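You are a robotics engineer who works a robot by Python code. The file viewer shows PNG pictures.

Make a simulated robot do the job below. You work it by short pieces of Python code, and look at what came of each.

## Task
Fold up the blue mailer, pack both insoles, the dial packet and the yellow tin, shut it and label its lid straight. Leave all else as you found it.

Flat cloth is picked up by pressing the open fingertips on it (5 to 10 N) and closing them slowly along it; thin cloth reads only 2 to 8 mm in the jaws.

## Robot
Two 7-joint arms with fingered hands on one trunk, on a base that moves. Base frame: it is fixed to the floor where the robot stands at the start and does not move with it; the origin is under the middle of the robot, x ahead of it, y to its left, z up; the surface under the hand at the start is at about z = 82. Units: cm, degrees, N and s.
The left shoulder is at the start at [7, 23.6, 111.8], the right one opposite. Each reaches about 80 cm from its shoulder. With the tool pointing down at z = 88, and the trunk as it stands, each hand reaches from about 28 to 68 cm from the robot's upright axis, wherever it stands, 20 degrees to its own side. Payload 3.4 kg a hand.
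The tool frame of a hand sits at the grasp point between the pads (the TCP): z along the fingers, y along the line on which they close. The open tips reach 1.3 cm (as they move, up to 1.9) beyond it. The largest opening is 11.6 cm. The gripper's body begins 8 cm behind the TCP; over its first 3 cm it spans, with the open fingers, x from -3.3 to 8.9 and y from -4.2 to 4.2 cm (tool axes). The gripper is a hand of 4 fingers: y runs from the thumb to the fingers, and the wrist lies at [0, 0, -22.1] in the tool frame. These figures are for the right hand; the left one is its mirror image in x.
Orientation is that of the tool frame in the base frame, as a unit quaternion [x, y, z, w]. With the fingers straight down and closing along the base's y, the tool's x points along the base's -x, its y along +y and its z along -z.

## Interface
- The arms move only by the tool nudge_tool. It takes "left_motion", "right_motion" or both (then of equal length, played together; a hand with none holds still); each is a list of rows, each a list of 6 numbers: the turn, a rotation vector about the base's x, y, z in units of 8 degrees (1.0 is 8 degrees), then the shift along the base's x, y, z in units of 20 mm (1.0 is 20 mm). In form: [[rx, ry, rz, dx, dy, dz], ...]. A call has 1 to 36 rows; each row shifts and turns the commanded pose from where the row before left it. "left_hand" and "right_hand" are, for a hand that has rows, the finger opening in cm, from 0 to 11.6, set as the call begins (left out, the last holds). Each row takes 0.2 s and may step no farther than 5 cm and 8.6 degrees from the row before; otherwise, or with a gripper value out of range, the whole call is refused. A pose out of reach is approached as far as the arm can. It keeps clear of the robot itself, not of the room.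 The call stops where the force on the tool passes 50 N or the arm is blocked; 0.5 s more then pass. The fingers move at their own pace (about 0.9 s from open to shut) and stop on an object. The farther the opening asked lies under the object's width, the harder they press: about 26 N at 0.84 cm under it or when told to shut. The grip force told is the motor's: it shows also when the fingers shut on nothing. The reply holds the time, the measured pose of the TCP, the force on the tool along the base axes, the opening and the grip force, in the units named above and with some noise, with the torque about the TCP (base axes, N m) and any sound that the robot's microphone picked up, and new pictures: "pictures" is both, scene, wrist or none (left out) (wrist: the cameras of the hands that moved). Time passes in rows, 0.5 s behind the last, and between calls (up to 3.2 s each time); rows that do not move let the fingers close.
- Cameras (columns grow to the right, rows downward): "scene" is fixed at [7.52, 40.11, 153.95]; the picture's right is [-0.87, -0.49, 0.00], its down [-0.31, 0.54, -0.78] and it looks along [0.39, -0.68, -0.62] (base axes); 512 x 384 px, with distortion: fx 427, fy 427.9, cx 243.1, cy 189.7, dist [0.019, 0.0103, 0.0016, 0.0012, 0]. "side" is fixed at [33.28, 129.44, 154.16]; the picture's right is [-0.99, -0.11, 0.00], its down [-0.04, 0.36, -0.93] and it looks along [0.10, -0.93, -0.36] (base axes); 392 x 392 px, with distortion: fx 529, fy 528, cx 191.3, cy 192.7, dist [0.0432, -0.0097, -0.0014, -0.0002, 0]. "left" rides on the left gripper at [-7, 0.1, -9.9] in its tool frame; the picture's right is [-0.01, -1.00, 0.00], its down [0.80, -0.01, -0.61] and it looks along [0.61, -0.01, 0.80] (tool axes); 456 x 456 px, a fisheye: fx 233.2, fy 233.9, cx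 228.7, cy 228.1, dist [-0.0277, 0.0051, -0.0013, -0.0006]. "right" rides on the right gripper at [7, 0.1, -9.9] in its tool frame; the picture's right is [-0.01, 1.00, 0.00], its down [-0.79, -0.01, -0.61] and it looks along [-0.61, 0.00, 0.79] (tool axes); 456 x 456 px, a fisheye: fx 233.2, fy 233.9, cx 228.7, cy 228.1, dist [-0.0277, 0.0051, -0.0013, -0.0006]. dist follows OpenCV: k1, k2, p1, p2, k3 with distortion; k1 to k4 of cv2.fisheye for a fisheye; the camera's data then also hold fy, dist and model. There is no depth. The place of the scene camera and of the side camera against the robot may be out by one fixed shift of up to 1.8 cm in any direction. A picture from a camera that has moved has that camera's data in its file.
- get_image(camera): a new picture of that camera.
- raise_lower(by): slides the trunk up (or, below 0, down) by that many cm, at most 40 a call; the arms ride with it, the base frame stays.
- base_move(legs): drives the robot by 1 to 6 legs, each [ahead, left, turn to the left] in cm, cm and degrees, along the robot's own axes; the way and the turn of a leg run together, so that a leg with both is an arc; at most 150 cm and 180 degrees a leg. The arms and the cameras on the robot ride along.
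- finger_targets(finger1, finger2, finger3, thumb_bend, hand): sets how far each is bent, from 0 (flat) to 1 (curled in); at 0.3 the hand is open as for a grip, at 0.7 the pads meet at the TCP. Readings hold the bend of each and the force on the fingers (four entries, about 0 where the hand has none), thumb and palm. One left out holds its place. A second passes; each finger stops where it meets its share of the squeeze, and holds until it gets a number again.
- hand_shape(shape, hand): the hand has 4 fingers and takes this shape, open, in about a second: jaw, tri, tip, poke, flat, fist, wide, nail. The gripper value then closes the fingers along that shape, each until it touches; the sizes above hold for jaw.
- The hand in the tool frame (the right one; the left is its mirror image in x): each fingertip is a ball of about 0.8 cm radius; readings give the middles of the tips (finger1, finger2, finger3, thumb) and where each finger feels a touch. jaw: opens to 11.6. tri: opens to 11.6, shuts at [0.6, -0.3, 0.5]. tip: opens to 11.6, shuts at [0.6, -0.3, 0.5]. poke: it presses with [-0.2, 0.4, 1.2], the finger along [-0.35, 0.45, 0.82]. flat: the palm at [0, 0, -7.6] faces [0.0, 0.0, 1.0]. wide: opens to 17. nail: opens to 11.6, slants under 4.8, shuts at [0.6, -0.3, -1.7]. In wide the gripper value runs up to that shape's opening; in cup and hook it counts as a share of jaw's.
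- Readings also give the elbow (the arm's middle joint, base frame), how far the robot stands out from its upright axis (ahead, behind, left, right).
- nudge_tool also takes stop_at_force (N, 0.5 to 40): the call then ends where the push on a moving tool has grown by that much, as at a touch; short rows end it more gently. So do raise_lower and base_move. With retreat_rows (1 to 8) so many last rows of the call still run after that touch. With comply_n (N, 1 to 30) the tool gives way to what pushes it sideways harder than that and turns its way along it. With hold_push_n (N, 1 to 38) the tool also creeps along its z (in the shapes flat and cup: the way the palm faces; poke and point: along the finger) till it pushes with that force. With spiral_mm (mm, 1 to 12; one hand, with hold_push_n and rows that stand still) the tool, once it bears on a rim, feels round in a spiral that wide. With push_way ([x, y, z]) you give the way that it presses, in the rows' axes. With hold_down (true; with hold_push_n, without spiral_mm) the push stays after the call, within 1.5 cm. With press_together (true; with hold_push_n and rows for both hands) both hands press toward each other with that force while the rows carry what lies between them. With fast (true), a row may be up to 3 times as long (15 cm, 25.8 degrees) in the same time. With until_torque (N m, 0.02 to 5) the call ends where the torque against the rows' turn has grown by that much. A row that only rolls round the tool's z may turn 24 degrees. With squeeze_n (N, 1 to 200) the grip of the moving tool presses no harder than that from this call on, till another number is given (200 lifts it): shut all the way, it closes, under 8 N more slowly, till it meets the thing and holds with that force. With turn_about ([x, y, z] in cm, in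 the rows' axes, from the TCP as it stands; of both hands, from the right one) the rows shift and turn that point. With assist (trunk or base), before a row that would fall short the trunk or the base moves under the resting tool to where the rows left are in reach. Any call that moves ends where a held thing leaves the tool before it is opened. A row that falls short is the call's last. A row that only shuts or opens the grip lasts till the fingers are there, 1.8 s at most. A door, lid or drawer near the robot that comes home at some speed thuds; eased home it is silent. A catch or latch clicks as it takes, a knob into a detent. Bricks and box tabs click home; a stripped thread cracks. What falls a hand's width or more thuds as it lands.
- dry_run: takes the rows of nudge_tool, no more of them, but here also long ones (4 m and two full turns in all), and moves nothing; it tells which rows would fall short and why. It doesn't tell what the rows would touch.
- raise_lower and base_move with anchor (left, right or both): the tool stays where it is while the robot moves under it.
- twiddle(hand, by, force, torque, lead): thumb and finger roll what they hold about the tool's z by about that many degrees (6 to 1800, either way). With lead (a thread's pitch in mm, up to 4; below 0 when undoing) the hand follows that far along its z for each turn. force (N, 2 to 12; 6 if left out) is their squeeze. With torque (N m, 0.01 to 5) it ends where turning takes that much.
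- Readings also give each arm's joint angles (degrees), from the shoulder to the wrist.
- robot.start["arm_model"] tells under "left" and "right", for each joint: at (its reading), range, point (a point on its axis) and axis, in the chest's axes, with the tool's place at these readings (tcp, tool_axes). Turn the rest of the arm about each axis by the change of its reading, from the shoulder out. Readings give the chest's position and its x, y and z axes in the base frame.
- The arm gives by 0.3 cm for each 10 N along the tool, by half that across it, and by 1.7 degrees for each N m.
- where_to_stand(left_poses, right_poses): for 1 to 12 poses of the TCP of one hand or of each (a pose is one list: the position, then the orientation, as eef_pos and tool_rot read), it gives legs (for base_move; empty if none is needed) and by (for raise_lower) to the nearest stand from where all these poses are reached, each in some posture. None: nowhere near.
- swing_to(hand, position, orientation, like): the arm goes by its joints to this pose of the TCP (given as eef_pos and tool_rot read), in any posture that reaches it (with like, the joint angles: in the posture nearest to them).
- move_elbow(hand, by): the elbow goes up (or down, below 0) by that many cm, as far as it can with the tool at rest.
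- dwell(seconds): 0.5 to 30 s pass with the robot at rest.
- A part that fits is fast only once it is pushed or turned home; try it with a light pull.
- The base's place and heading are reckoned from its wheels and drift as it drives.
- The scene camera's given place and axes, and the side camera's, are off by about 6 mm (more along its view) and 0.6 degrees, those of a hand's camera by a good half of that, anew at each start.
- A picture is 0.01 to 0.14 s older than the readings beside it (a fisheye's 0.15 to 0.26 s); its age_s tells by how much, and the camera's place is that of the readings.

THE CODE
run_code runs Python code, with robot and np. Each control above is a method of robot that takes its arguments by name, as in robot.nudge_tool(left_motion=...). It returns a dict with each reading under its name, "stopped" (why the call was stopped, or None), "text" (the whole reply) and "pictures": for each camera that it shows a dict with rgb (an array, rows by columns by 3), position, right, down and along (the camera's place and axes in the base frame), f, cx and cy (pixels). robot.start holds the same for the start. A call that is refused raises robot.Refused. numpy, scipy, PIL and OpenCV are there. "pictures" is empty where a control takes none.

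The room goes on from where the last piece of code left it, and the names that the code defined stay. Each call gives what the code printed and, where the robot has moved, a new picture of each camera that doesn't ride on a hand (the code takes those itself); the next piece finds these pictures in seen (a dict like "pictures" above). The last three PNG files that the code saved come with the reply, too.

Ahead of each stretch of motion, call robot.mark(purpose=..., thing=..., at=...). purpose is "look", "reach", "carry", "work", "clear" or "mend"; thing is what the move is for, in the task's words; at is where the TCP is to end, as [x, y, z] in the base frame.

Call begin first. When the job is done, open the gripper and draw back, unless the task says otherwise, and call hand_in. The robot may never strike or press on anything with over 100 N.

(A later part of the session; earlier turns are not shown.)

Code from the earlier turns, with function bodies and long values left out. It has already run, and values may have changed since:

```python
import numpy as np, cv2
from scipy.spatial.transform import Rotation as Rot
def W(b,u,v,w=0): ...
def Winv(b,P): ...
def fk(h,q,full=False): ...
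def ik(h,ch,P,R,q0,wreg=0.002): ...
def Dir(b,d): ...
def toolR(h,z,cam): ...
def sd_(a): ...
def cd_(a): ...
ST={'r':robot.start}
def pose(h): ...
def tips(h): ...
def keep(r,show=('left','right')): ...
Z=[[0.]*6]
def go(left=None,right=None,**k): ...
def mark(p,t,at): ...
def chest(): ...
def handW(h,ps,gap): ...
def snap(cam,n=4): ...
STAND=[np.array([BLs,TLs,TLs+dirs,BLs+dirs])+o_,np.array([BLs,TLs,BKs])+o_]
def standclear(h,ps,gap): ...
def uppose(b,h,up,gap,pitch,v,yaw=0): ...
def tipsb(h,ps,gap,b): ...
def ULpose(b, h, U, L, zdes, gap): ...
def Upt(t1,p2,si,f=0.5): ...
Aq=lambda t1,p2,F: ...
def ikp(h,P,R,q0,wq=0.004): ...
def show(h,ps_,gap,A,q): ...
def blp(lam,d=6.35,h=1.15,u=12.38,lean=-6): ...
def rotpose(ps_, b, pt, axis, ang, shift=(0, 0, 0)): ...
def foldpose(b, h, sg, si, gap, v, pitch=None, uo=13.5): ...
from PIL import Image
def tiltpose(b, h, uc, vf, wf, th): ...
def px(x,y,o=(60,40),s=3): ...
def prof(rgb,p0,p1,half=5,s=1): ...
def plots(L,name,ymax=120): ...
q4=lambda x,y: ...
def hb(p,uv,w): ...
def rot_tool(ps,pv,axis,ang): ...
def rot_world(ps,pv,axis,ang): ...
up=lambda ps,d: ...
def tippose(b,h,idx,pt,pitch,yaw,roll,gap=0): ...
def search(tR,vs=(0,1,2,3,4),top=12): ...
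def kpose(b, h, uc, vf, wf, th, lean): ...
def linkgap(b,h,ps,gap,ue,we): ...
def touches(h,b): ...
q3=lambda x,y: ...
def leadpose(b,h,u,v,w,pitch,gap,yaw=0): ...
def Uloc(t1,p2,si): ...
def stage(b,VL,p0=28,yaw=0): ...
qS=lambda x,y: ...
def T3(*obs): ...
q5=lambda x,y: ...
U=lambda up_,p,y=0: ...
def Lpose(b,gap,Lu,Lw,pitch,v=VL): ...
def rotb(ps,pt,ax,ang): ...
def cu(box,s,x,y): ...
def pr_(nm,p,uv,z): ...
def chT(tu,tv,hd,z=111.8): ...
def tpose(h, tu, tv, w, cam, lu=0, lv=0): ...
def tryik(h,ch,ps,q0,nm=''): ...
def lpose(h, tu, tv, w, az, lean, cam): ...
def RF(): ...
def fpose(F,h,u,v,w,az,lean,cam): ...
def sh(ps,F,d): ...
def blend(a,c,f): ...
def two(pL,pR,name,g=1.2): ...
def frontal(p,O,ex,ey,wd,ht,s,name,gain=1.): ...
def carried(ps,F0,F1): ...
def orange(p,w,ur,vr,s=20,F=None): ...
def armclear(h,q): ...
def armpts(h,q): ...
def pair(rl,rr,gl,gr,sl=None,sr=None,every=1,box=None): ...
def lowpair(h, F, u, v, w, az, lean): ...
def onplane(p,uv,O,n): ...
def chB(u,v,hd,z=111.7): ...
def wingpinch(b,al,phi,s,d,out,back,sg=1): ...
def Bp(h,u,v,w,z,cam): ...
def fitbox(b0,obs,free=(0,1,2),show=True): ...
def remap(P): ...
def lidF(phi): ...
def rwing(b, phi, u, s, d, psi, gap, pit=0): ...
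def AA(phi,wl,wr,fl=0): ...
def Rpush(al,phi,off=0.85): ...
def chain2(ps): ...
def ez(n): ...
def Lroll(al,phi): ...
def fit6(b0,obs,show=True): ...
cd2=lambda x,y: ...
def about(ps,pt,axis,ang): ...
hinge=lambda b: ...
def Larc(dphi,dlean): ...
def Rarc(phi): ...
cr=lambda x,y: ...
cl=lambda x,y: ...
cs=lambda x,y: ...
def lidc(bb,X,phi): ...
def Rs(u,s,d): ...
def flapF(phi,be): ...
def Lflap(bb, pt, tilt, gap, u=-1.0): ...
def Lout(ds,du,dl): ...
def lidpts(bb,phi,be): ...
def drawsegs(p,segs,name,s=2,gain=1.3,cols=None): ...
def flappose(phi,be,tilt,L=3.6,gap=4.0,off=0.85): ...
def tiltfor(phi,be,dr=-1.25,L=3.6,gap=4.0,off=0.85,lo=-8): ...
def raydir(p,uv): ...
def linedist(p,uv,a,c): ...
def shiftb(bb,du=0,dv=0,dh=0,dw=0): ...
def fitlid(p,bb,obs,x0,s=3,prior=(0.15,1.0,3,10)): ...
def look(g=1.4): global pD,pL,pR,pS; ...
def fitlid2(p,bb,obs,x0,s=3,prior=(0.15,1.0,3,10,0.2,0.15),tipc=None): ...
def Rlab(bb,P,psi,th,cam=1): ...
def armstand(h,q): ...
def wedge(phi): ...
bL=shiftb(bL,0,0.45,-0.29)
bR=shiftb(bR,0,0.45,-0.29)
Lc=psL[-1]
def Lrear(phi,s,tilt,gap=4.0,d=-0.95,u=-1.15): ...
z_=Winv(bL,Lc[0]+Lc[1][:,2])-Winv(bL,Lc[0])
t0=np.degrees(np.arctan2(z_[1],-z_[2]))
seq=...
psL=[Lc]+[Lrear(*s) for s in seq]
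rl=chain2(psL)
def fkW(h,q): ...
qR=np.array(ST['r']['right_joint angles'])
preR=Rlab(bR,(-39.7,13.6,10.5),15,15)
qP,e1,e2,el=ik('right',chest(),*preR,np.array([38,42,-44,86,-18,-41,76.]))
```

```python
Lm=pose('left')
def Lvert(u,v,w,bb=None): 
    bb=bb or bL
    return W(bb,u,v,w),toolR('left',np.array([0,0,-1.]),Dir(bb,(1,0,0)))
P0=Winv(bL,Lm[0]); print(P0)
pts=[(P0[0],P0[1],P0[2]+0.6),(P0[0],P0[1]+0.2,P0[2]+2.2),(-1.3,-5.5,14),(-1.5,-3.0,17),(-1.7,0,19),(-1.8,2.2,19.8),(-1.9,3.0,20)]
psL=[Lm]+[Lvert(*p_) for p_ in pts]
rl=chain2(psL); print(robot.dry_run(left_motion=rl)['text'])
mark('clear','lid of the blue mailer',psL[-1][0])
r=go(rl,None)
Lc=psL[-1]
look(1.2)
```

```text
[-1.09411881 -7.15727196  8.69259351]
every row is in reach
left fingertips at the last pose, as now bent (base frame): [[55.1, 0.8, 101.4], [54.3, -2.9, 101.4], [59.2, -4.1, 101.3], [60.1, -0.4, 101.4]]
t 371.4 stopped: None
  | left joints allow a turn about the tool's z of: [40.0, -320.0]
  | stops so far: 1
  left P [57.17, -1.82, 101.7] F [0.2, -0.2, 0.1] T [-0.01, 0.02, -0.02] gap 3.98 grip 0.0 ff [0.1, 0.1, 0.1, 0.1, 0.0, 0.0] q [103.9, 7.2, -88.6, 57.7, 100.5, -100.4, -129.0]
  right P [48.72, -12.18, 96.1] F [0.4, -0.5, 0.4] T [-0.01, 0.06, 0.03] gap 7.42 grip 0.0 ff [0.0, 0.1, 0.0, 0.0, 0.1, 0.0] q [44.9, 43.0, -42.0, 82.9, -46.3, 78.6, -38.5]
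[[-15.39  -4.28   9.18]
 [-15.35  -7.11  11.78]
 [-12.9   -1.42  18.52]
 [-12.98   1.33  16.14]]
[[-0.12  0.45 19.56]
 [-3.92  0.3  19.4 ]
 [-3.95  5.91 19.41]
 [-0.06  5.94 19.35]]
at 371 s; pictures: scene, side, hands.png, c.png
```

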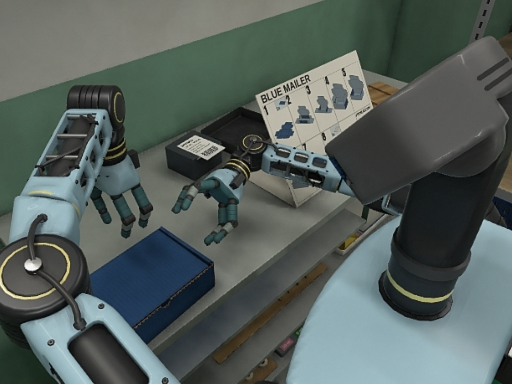

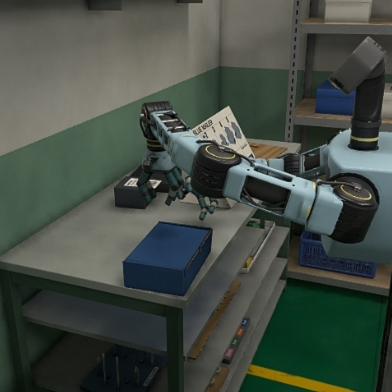

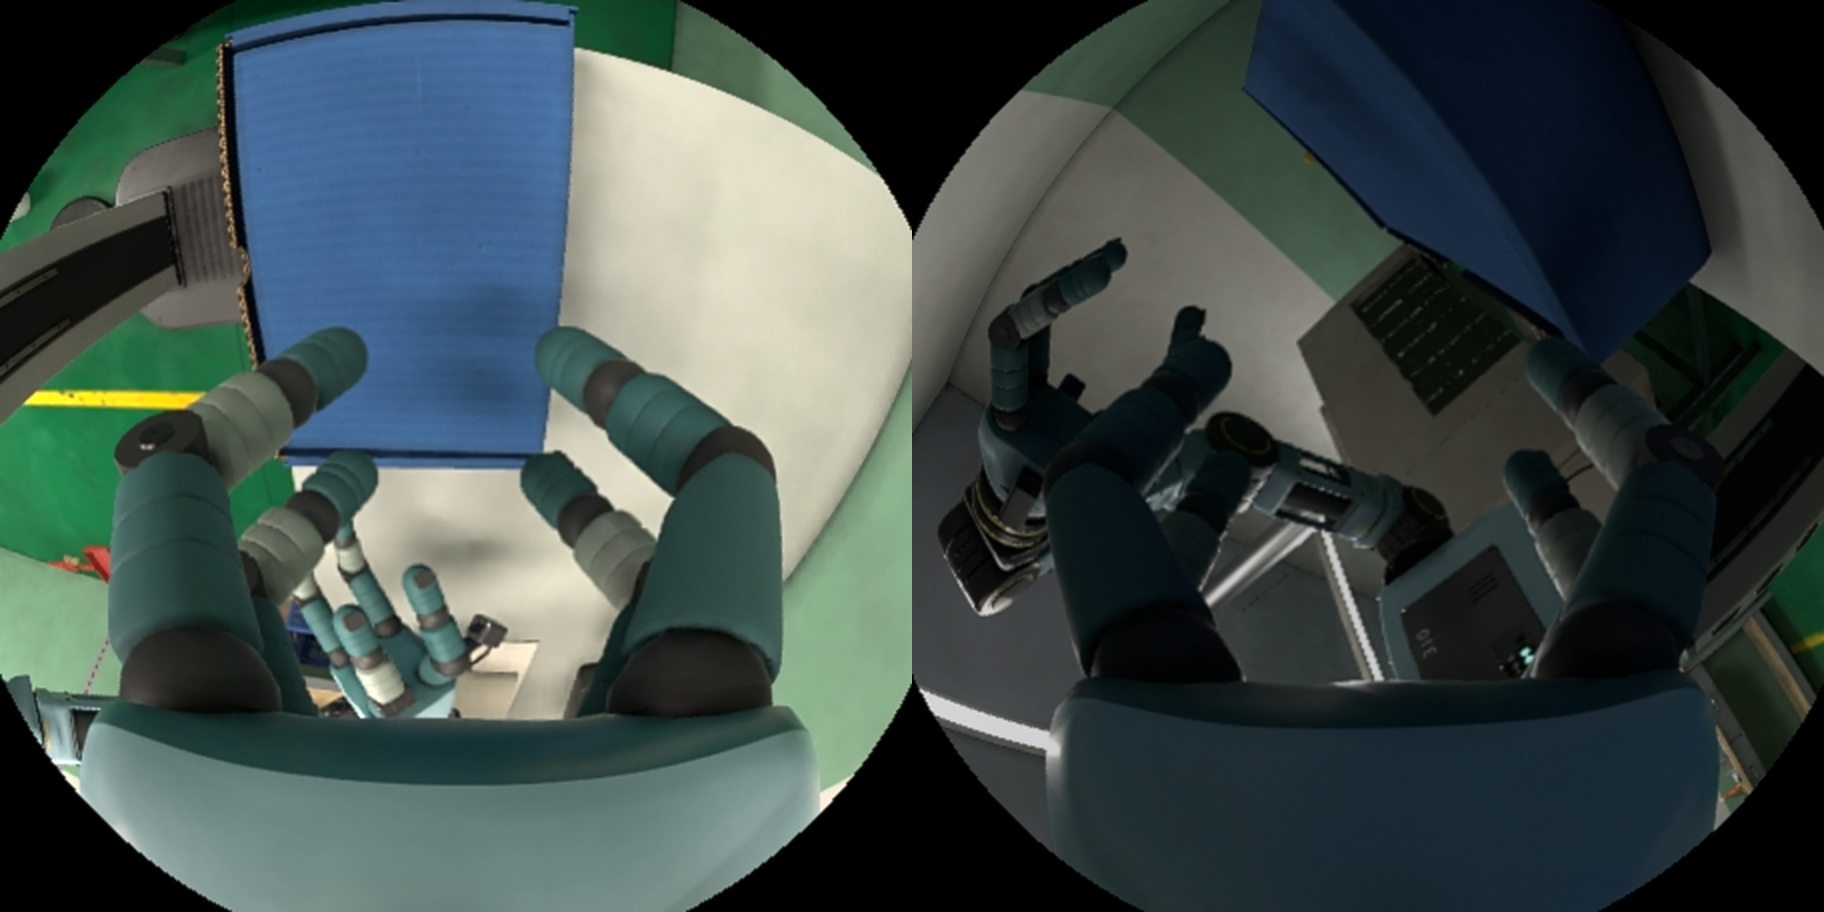

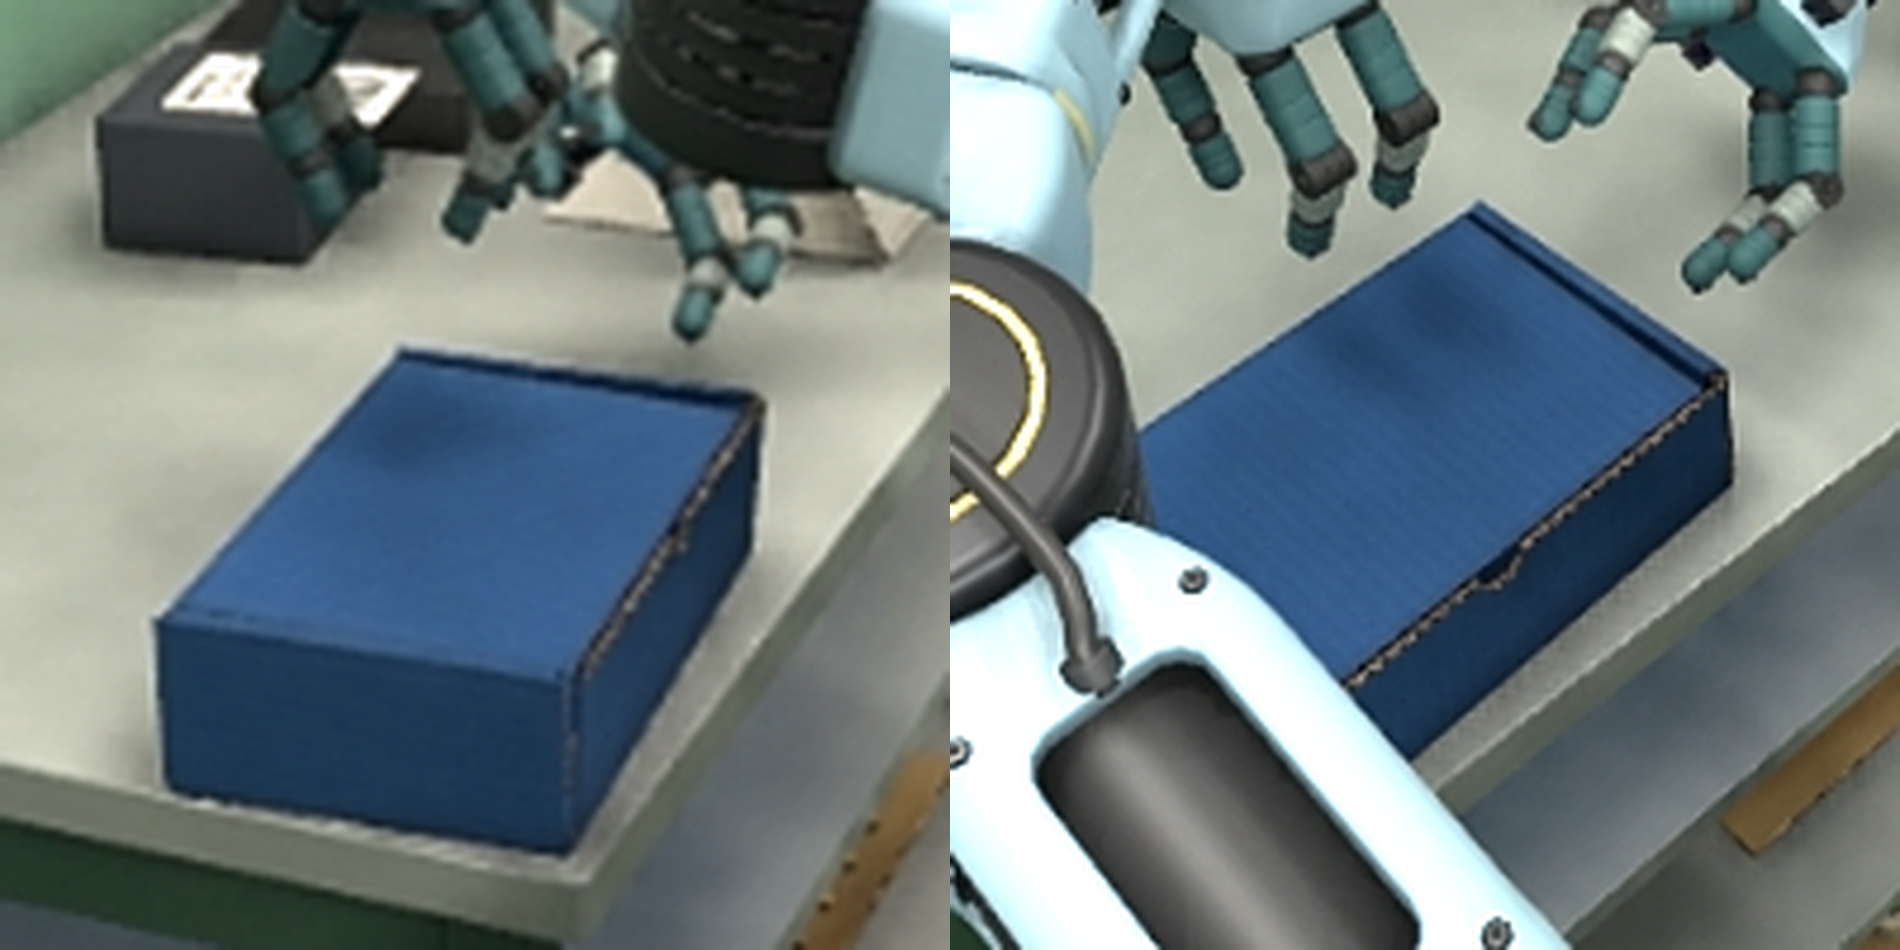

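```python
qR=np.array(ST['r']['right_joint angles'])
preR=Rlab(bR,(-39.4,12.8,11.5),15,16)
qP,e1,e2,el=ik('right',chest(),*preR,np.array([34,48,-42,100,-12,-50,74.])); print(qP.round(0),e1,e2,Winv(bR,el).round(0))
XL,rL_,NL=handW('left',pose('left'),4.0); ok=True
for f in np.linspace(0,1,13):
    q=qR+(qP-qR)*f; ps_=fkW('right',q); X,r_,N=handW('right',ps_,7.4); Y=Winv(bR,X)
    ddis=np.linalg.norm(np.maximum(np.abs(Y-np.array([-42.4,27,3.7]))-np.array([6,8.5,3.7]),0),axis=1)-r_
    m=(np.linalg.norm(X[:,None]-XL[None],axis=2)-r_[:,None]-rL_[None]).min()
    print(round(f,2),Winv(bR,ps_[0]).round(1),standclear('right',ps_,7.4),'disp %.1f mut %.1f'%(ddis.min(),m)); ok&=(m>4)&(ddis.min()>3)
assert ok
mark('reach','label',preR[0])
r=robot.swing_to(hand='right',position=preR[0].tolist(),orientation=Rot.from_matrix(preR[1]).as_quat().tolist(),like=qP.tolist())
keep(r); Rc=preR
pR=snap('right',8); pS=snap('scene',6); pD=snap('side',6)
Image.fromarray(np.clip(pR['rgb'].astype(float)*1.2,0,255).astype(np.uint8)).resize((1368,1368),Image.LANCZOS).save('a.png')
```

```text
[ 32.  55. -41. 108.  -5. -56.  72.] 0.00018601788550955847 0.0002466030256486338 [-50. -33.  16.]
0.0 [-14.7  -3.   14.2] (4.7, 'wrist') disp 15.2 mut 7.2
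0.08 [-13.9  -0.1  15.9] (4.9, 'wrist') disp 15.7 mut 7.1
0.17 [-13.9   2.9  17.6] (5.2, 'wrist') disp 16.0 mut 7.2
0.25 [-14.6   5.9  19. ] (5.5, 'wrist') disp 16.1 mut 6.7
0.33 [-16.    8.6  20.1] (5.8, 'wrist') disp 16.4 mut 7.4
0.42 [-18.   11.1  20.8] (6.2, 'wrist') disp 15.8 mut 8.6
0.5 [-20.6  13.2  20.9] (6.6, 'wrist') disp 13.4 mut 10.6
0.58 [-23.5  14.9  20.4] (7.0, 'wrist') disp 11.1 mut 13.5
0.67 [-26.6  15.9  19.4] (7.5, 'wrist') disp 9.0 mut 16.7
0.75 [-29.9  16.3  17.9] (8.0, 'wrist') disp 7.1 mut 19.5
0.83 [-33.2  15.9  16. ] (6.8, 'dbox') disp 4.6 mut 20.1
0.92 [-36.4  14.7  13.8] (5.0, 'dbox') disp 3.7 mut 21.2
1.0 [-39.4  12.8  11.5] (3.4, 'dbox') disp 5.2 mut 22.8
t 374.9 stopped: None
  | stops so far: 1
  left P [57.19, -1.83, 101.68] F [0.3, 0.2, 0.4] T [0.02, -0.01, -0.01] gap 3.98 grip 0.0 ff [0.0, 0.1, 0.0, 0.1, 0.0, 0.0] q [104.0, 7.1, -88.6, 57.6, 100.4, -100.4, -129.1]
  right P [58.42, -39.81, 93.6] F [0.3, 0.6, -0.3] T [0.02, 0.01, 0.0] gap 7.42 grip 0.1 ff [0.1, 0.0, 0.0, 0.0, 0.0, 0.0] q [30.5, 55.7, -39.1, 108.9, -5.2, -56.2, 71.5]
at 375 s; pictures: scene, side, a.png
```

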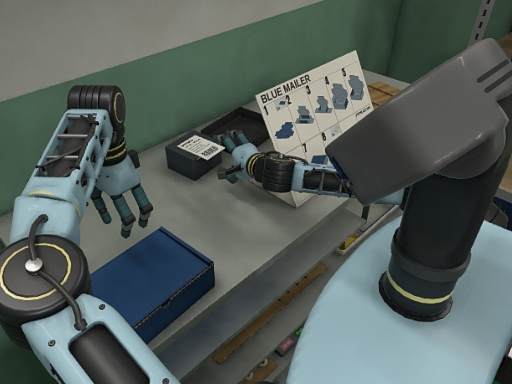

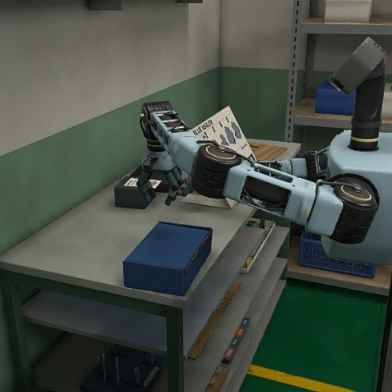

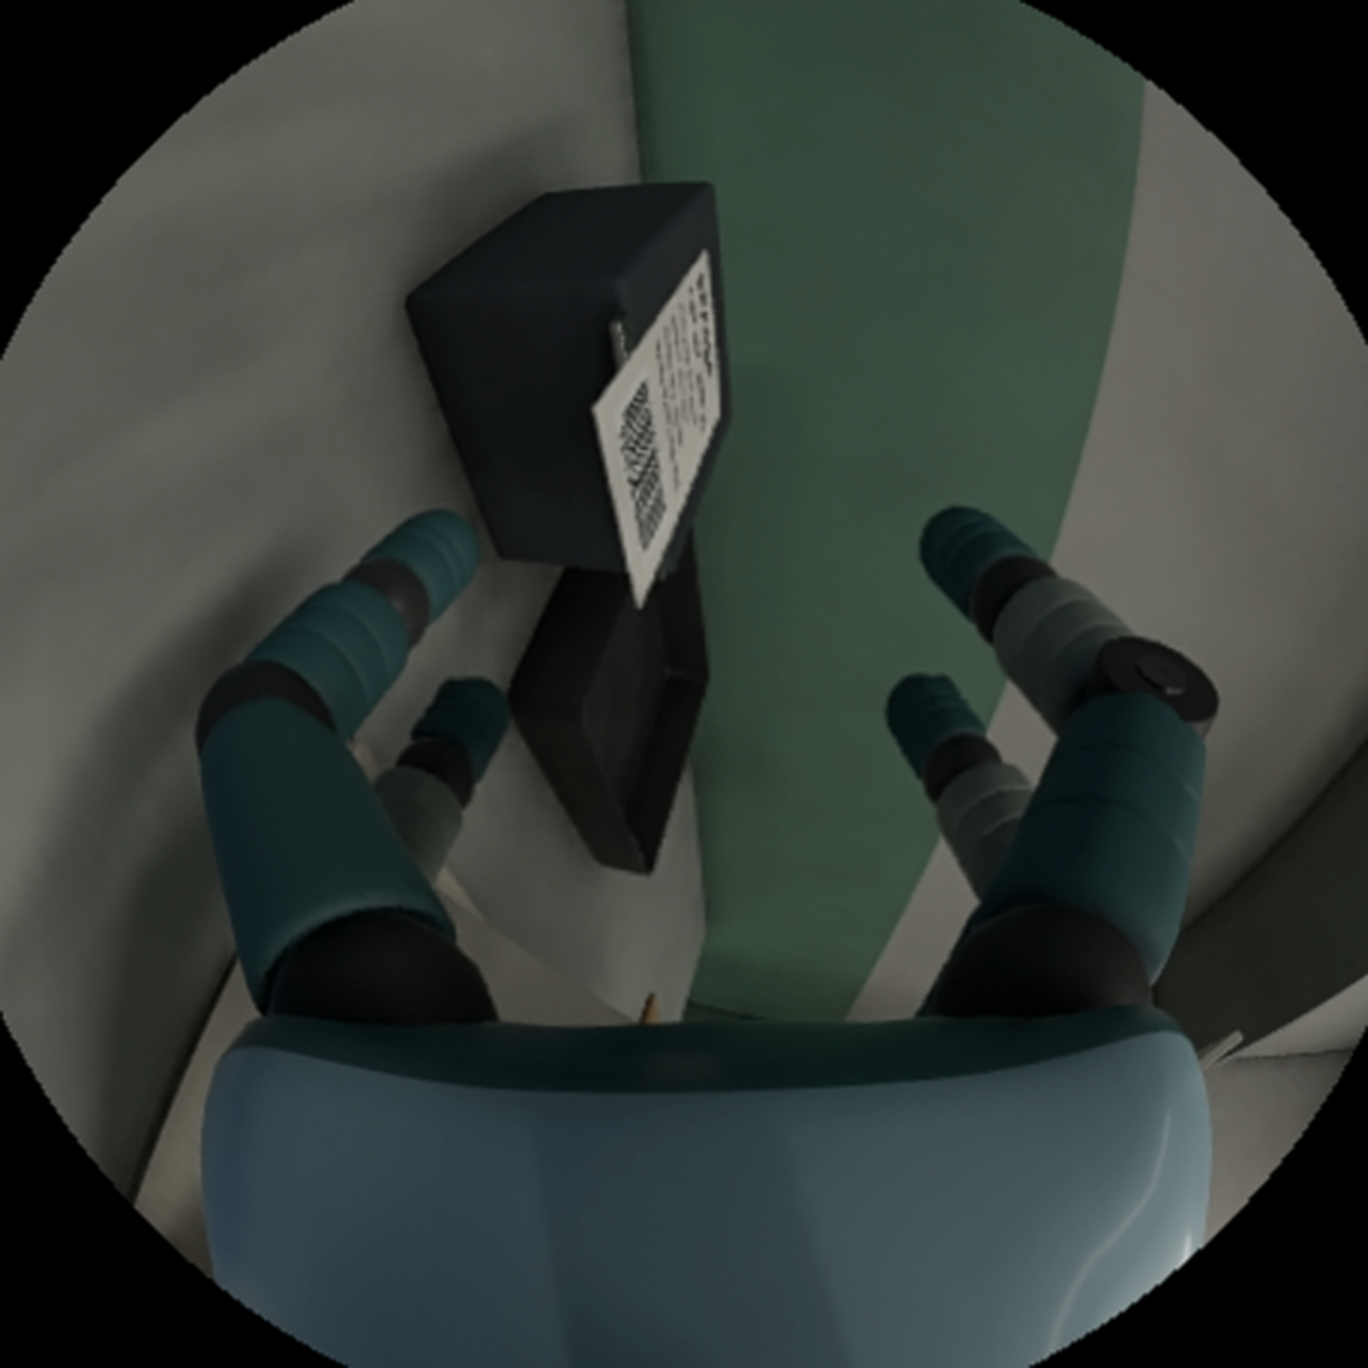

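```python
def px(uv,s=3): return (np.array(uv,float)+0.5)/s-0.5
def atw(p,uv,w,bb): return Winv(bb,onplane(p,uv,W(bb,0,0,w),np.array([0,0,1.])))
for nm,uv in (('dFLb',(406,303)),('dFRb',(499,559)),('dBLb',(548,195))): print(nm,atw(pR,px(uv),0,bR).round(2))
for w in (7.0,7.2,7.4,7.6,7.8):
    Cn={nm:atw(pR,px(uv),w,bR) for nm,uv in (('FL',(591,408)),('FR',(639,609)),('BL',(706,249)),('BR',(721,418)),('dFLt',(620,280)),('plate',(614,324)))}
    print(w,{k:v[:2].round(2).tolist() for k,v in Cn.items()},'%.2f %.2f %.2f %.2f'%tuple(np.linalg.norm(Cn[a]-Cn[c]) for a,c in (('FL','FR'),('BL','BR'),('FL','BL'),('FR','BR'))))
I=Image.new('RGB',(1900,950))
I.paste(Image.fromarray(np.clip(pR['rgb'].astype(float)*1.6,0,255).astype(np.uint8)).crop((120,50,280,210)).resize((950,950),Image.LANCZOS),(0,0))
I.paste(Image.fromarray(np.clip(pS['rgb'].astype(float)*1.1,0,255).astype(np.uint8)).crop((160,110,255,205)).resize((950,950),Image.LANCZOS),(950,0)); I.save('c.png')
```

```text
dFLb [-36.14  22.3    0.  ]
dFRb [-47.58  22.9    0.  ]
dBLb [-35.36  33.16   0.  ]
7.0 {'FL': [-38.58, 19.57], 'FR': [-46.61, 20.27], 'BL': [-37.88, 31.79], 'BR': [-46.2, 32.34], 'dFLt': [-36.14, 22.66], 'plate': [-37.16, 21.82]} 8.06 8.34 12.25 12.07
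7.2 {'FL': [-38.35, 19.16], 'FR': [-46.15, 19.85], 'BL': [-37.66, 31.05], 'BR': [-45.76, 31.58], 'dFLt': [-35.97, 22.18], 'plate': [-36.96, 21.35]} 7.83 8.11 11.91 11.74
7.4 {'FL': [-38.11, 18.76], 'FR': [-45.69, 19.42], 'BL': [-37.45, 30.3], 'BR': [-45.31, 30.82], 'dFLt': [-35.81, 21.69], 'plate': [-36.77, 20.89]} 7.60 7.88 11.56 11.40
7.6 {'FL': [-37.88, 18.36], 'FR': [-45.23, 19.0], 'BL': [-37.23, 29.56], 'BR': [-44.86, 30.06], 'dFLt': [-35.64, 21.2], 'plate': [-36.57, 20.42]} 7.38 7.64 11.22 11.06
7.8 {'FL': [-37.64, 17.95], 'FR': [-44.77, 18.58], 'BL': [-37.02, 28.81], 'BR': [-44.41, 29.3], 'dFLt': [-35.47, 20.71], 'plate': [-36.38, 19.96]} 7.15 7.41 10.88 10.72
at 375 s; pictures: c.png
```

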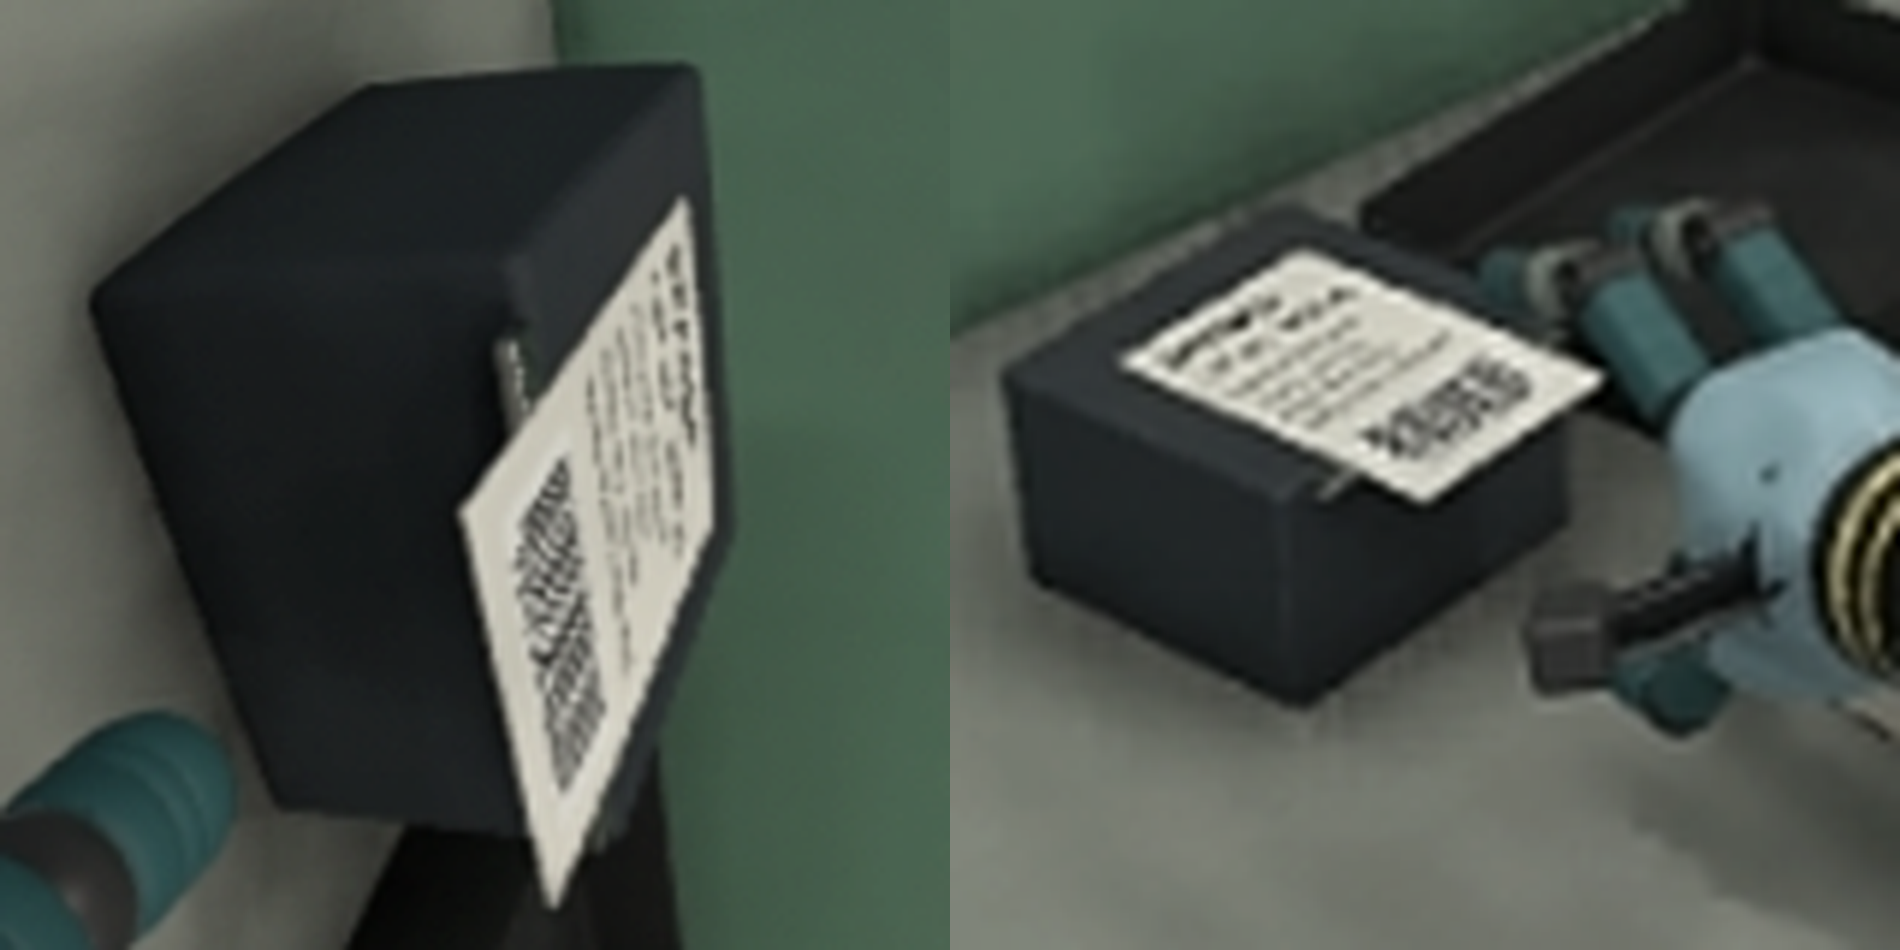

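```python
pR1=pR
def Rpinch(bb,P,psi,th):
    p_=Rlab(bb,P,psi,th); return p_[0]-0.45*p_[1][:,2],p_[1]
FL=np.array([-38.28,19.05,7.27]); hd=3.2
ea=np.array([-cd_(hd),sd_(hd),0]); el_=np.array([sd_(hd),cd_(hd),0])
Gp=FL+2.8*ea+1.35*el_; print(Gp)
G=Rpinch(bR,Gp,10,8)
mid=(G[0]-2.6*G[1][:,2],G[1])
n=6; fr=ez(n)
psR=[]
for f in fr:
    P=Rc[0]+(mid[0]-Rc[0])*np.array([f,f,min(1,f*1.15)]); psR.append((P,blend(Rc,mid,f)))
for ps_ in psR+[G]:
    X,r_,N=handW('right',ps_,2.4); Y=Winv(bR,X); print(Winv(bR,ps_[0]).round(1),standclear('right',ps_,2.4),'table %.1f'%((Y[:,2]-r_).min()))
rr=chain2(psR)
pair(Z*len(rr),rr,4,2.4,sr=Rc); print(robot.dry_run(right_motion=rr)['text'])
q,e1,e2,el=ik('right',chest(),*G,np.array(ST['r']['right_joint angles'])); print(q.round(0),armstand('right',q))
from PIL import ImageDraw
segs=[(np.array(pl[i]),np.array(pl[(i+1)%len(pl)])) for pl in STAND for i in range(len(pl))]
drawsegs(pR,segs,'a.png',3,1.6)
drawsegs(pS,segs,'b.png',3,1.1)
```

```text
[-41.00027511  20.55419525   7.27      ]
[-39.4  12.8  11.5] (3.4, 'dbox') table 6.9
[-39.5  13.3  11.1] (3.2, 'dbox') table 6.4
[-39.7  14.2  10.2] (2.9, 'dbox') table 5.4
[-39.9  15.2   9.3] (2.6, 'dbox') table 4.4
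[-40.2  16.1   8.4] (2.3, 'dbox') table 3.4
[-40.4  17.1   7.7] (1.9, 'dbox') table 2.6
[-40.5  17.6   7.7] (1.8, 'dbox') table 2.5
[-40.9  20.1   7.3] (1.5, 'dbox') table 2.2
l [-15.3  13.8  19.7] e0.0 st38.4 q[ 104    7  -89   56  100 -100 -130] r [-51.3  26.8  11.2] e0.0 st3.2 q[ 31  55 -40 107  -7 -54  72]  mut 23.0
l [-15.3  13.8  19.7] e0.0 st38.4 q[ 104    7  -89   56  100 -100 -130] r [-51.4  27.7  10.3] e0.0 st2.9 q[ 30  53 -40 103 -10 -50  74]  mut 23.6
l [-15.3  13.8  19.7] e0.0 st38.4 q[ 104    7  -89   56  100 -100 -130] r [-51.5  28.7   9.4] e0.0 st2.6 q[ 30  52 -40 100 -14 -46  76]  mut 24.2
l [-15.3  13.8  19.7] e0.0 st38.4 q[ 104    7  -89   56  100 -100 -130] r [-51.7  29.7   8.5] e0.0 st2.3 q[ 29  50 -40  96 -18 -42  78]  mut 24.9
l [-15.3  13.8  19.7] e0.0 st38.4 q[ 104    7  -89   56  100 -100 -130] r [-51.8  30.7   7.8] e0.0 st1.9 q[ 29  48 -39  92 -23 -38  80]  mut 25.7
l [-15.3  13.8  19.7] e0.0 st38.4 q[ 104    7  -89   56  100 -100 -130] r [-51.9  31.1   7.8] e0.0 st1.8 q[ 30  47 -39  90 -24 -36  81]  mut 25.9
every row is in reach
right fingertips at the last pose, as now bent (base frame): [[64.6, -40.6, 94.4], [63.2, -44.1, 94.3], [62.0, -43.6, 85.2], [63.3, -40.2, 85.2]]
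[ 34.  43. -39.  82. -25. -32.  80.] (np.float64(3.0), np.float64(5.4))
at 375 s; pictures: scene, side, a.png, b.png
```

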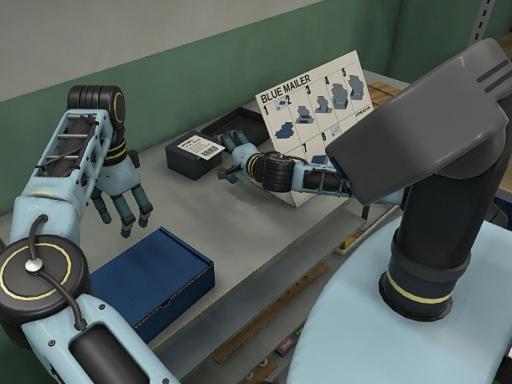

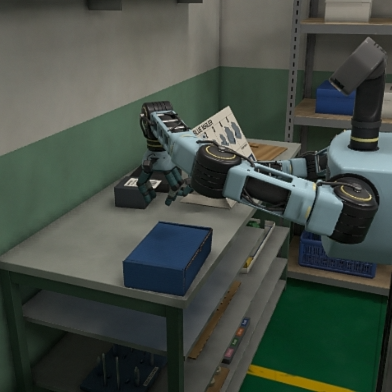

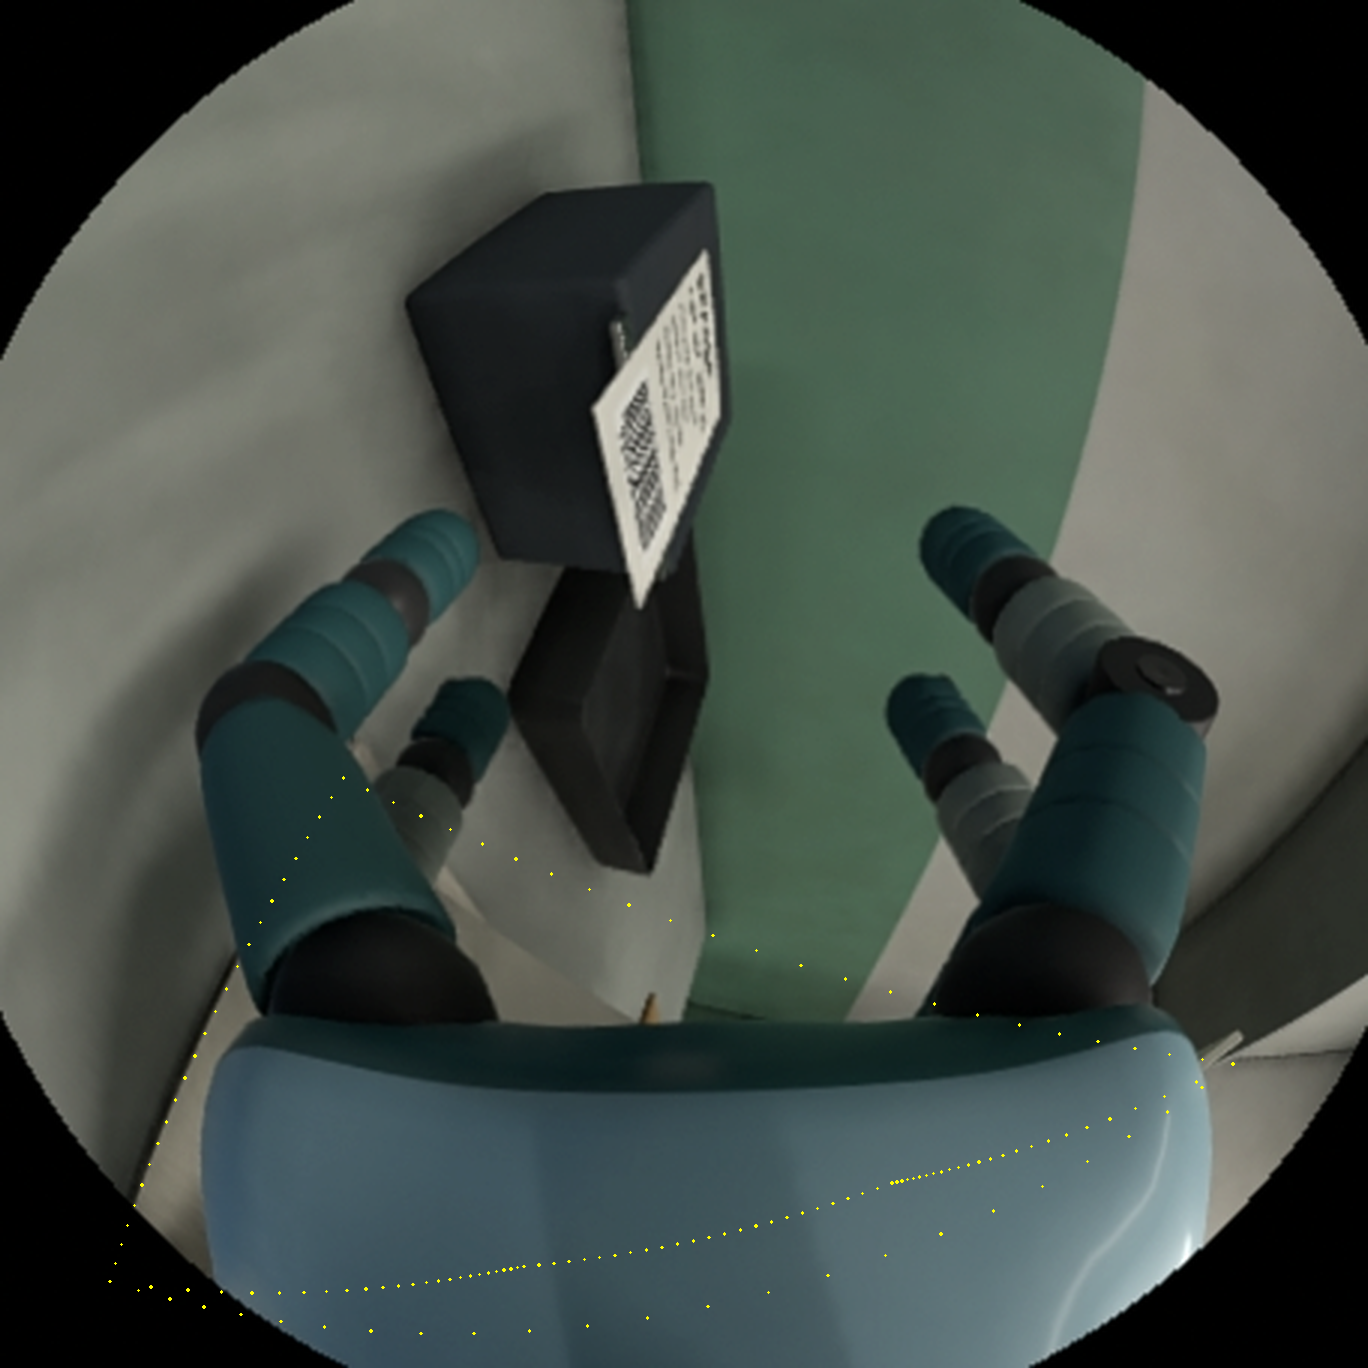

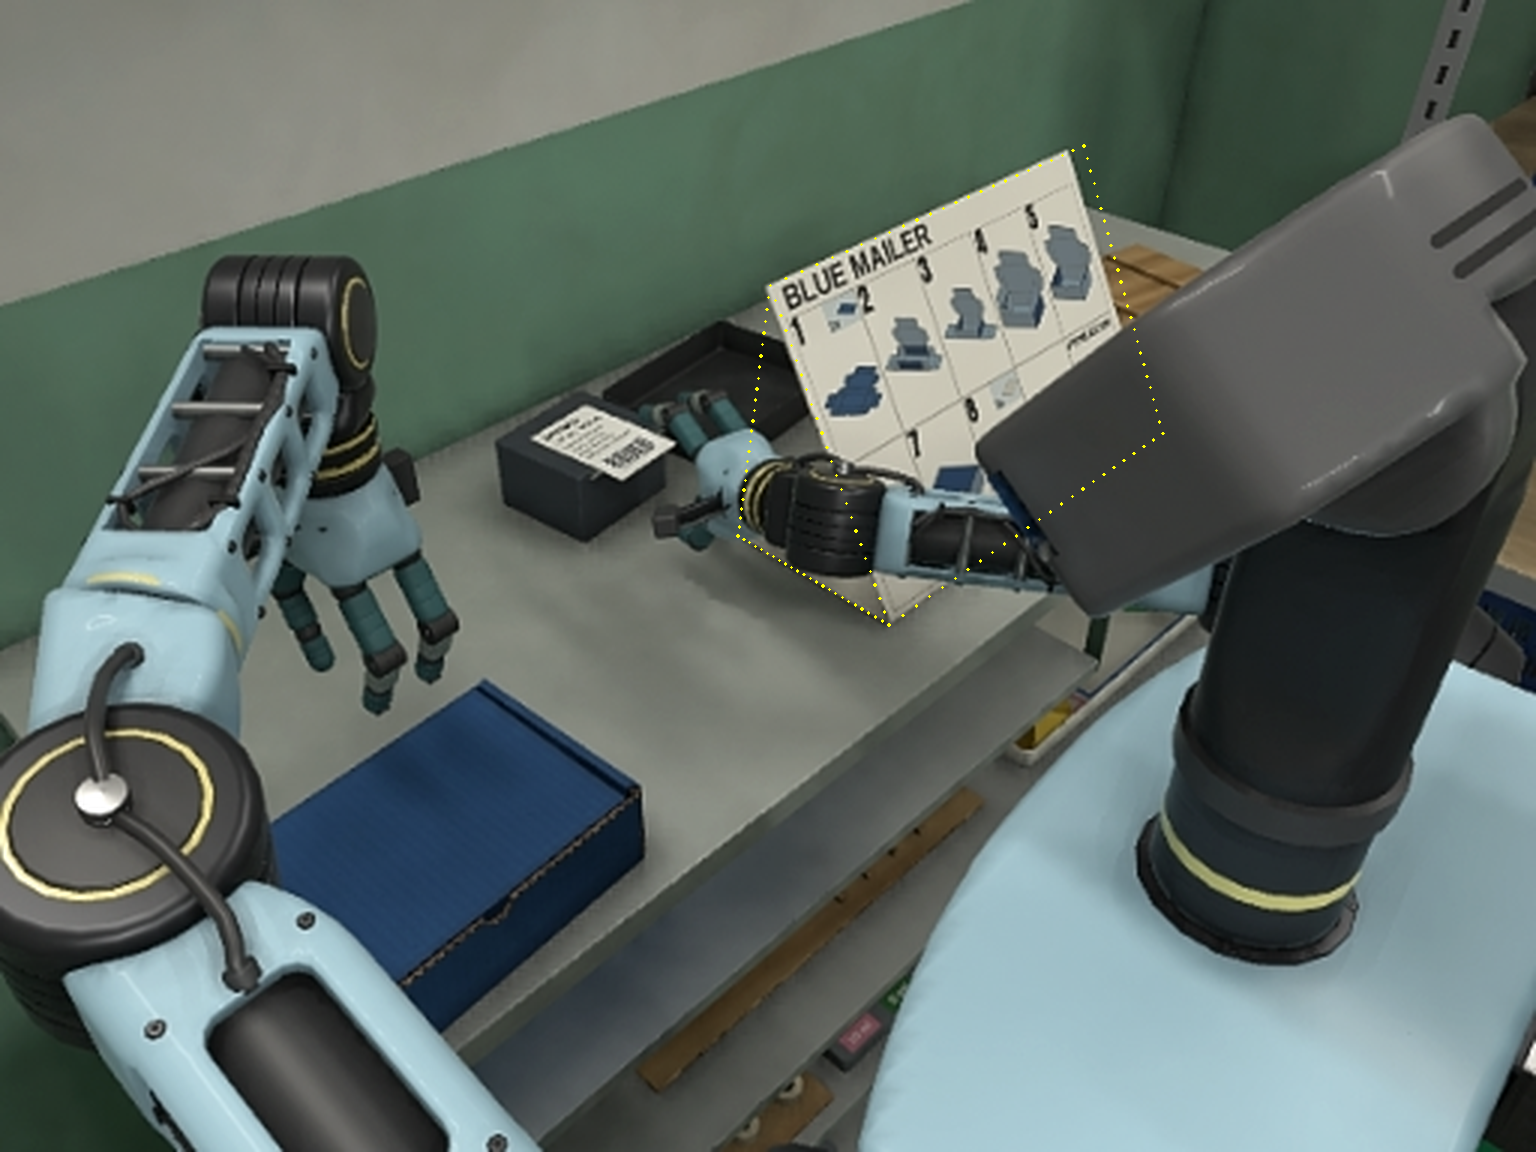

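```python
mark('reach','label',G[0])
r=go(None,rr,right_hand=2.4)
Rc=mid
pR=snap('right',8); pS=snap('scene',6)
Image.fromarray(np.clip(pR['rgb'].astype(float)*1.4,0,255).astype(np.uint8)).resize((1368,1368),Image.LANCZOS).save('a.png')
print(Winv(bR,tips('right')).round(2))
```

```text
t 376.6 stopped: None
  | right joints allow a turn about the tool's z of: [200.0, -310.0]
  | stops so far: 1
  left P [57.19, -1.83, 101.69] F [-0.5, 0.0, -0.2] T [-0.01, -0.01, 0.03] gap 3.98 grip 0.0 ff [0.0, 0.0, 0.2, 0.0, 0.0, 0.0] q [104.1, 7.2, -88.6, 57.7, 100.4, -100.4, -129.0]
  right P [62.97, -42.02, 89.64] F [0.1, 0.8, -0.4] T [0.01, -0.02, -0.04] gap 2.19 grip 0.1 ff [0.0, 0.0, 0.1, 0.1, 0.0, 0.0] q [28.9, 46.9, -38.3, 90.4, -24.3, -36.3, 80.5]
[[-38.83  18.82   9.36]
 [-42.57  18.14   9.46]
 [-42.37  17.58   5.48]
 [-38.89  18.28   5.56]]
at 377 s; pictures: scene, side, a.png
```

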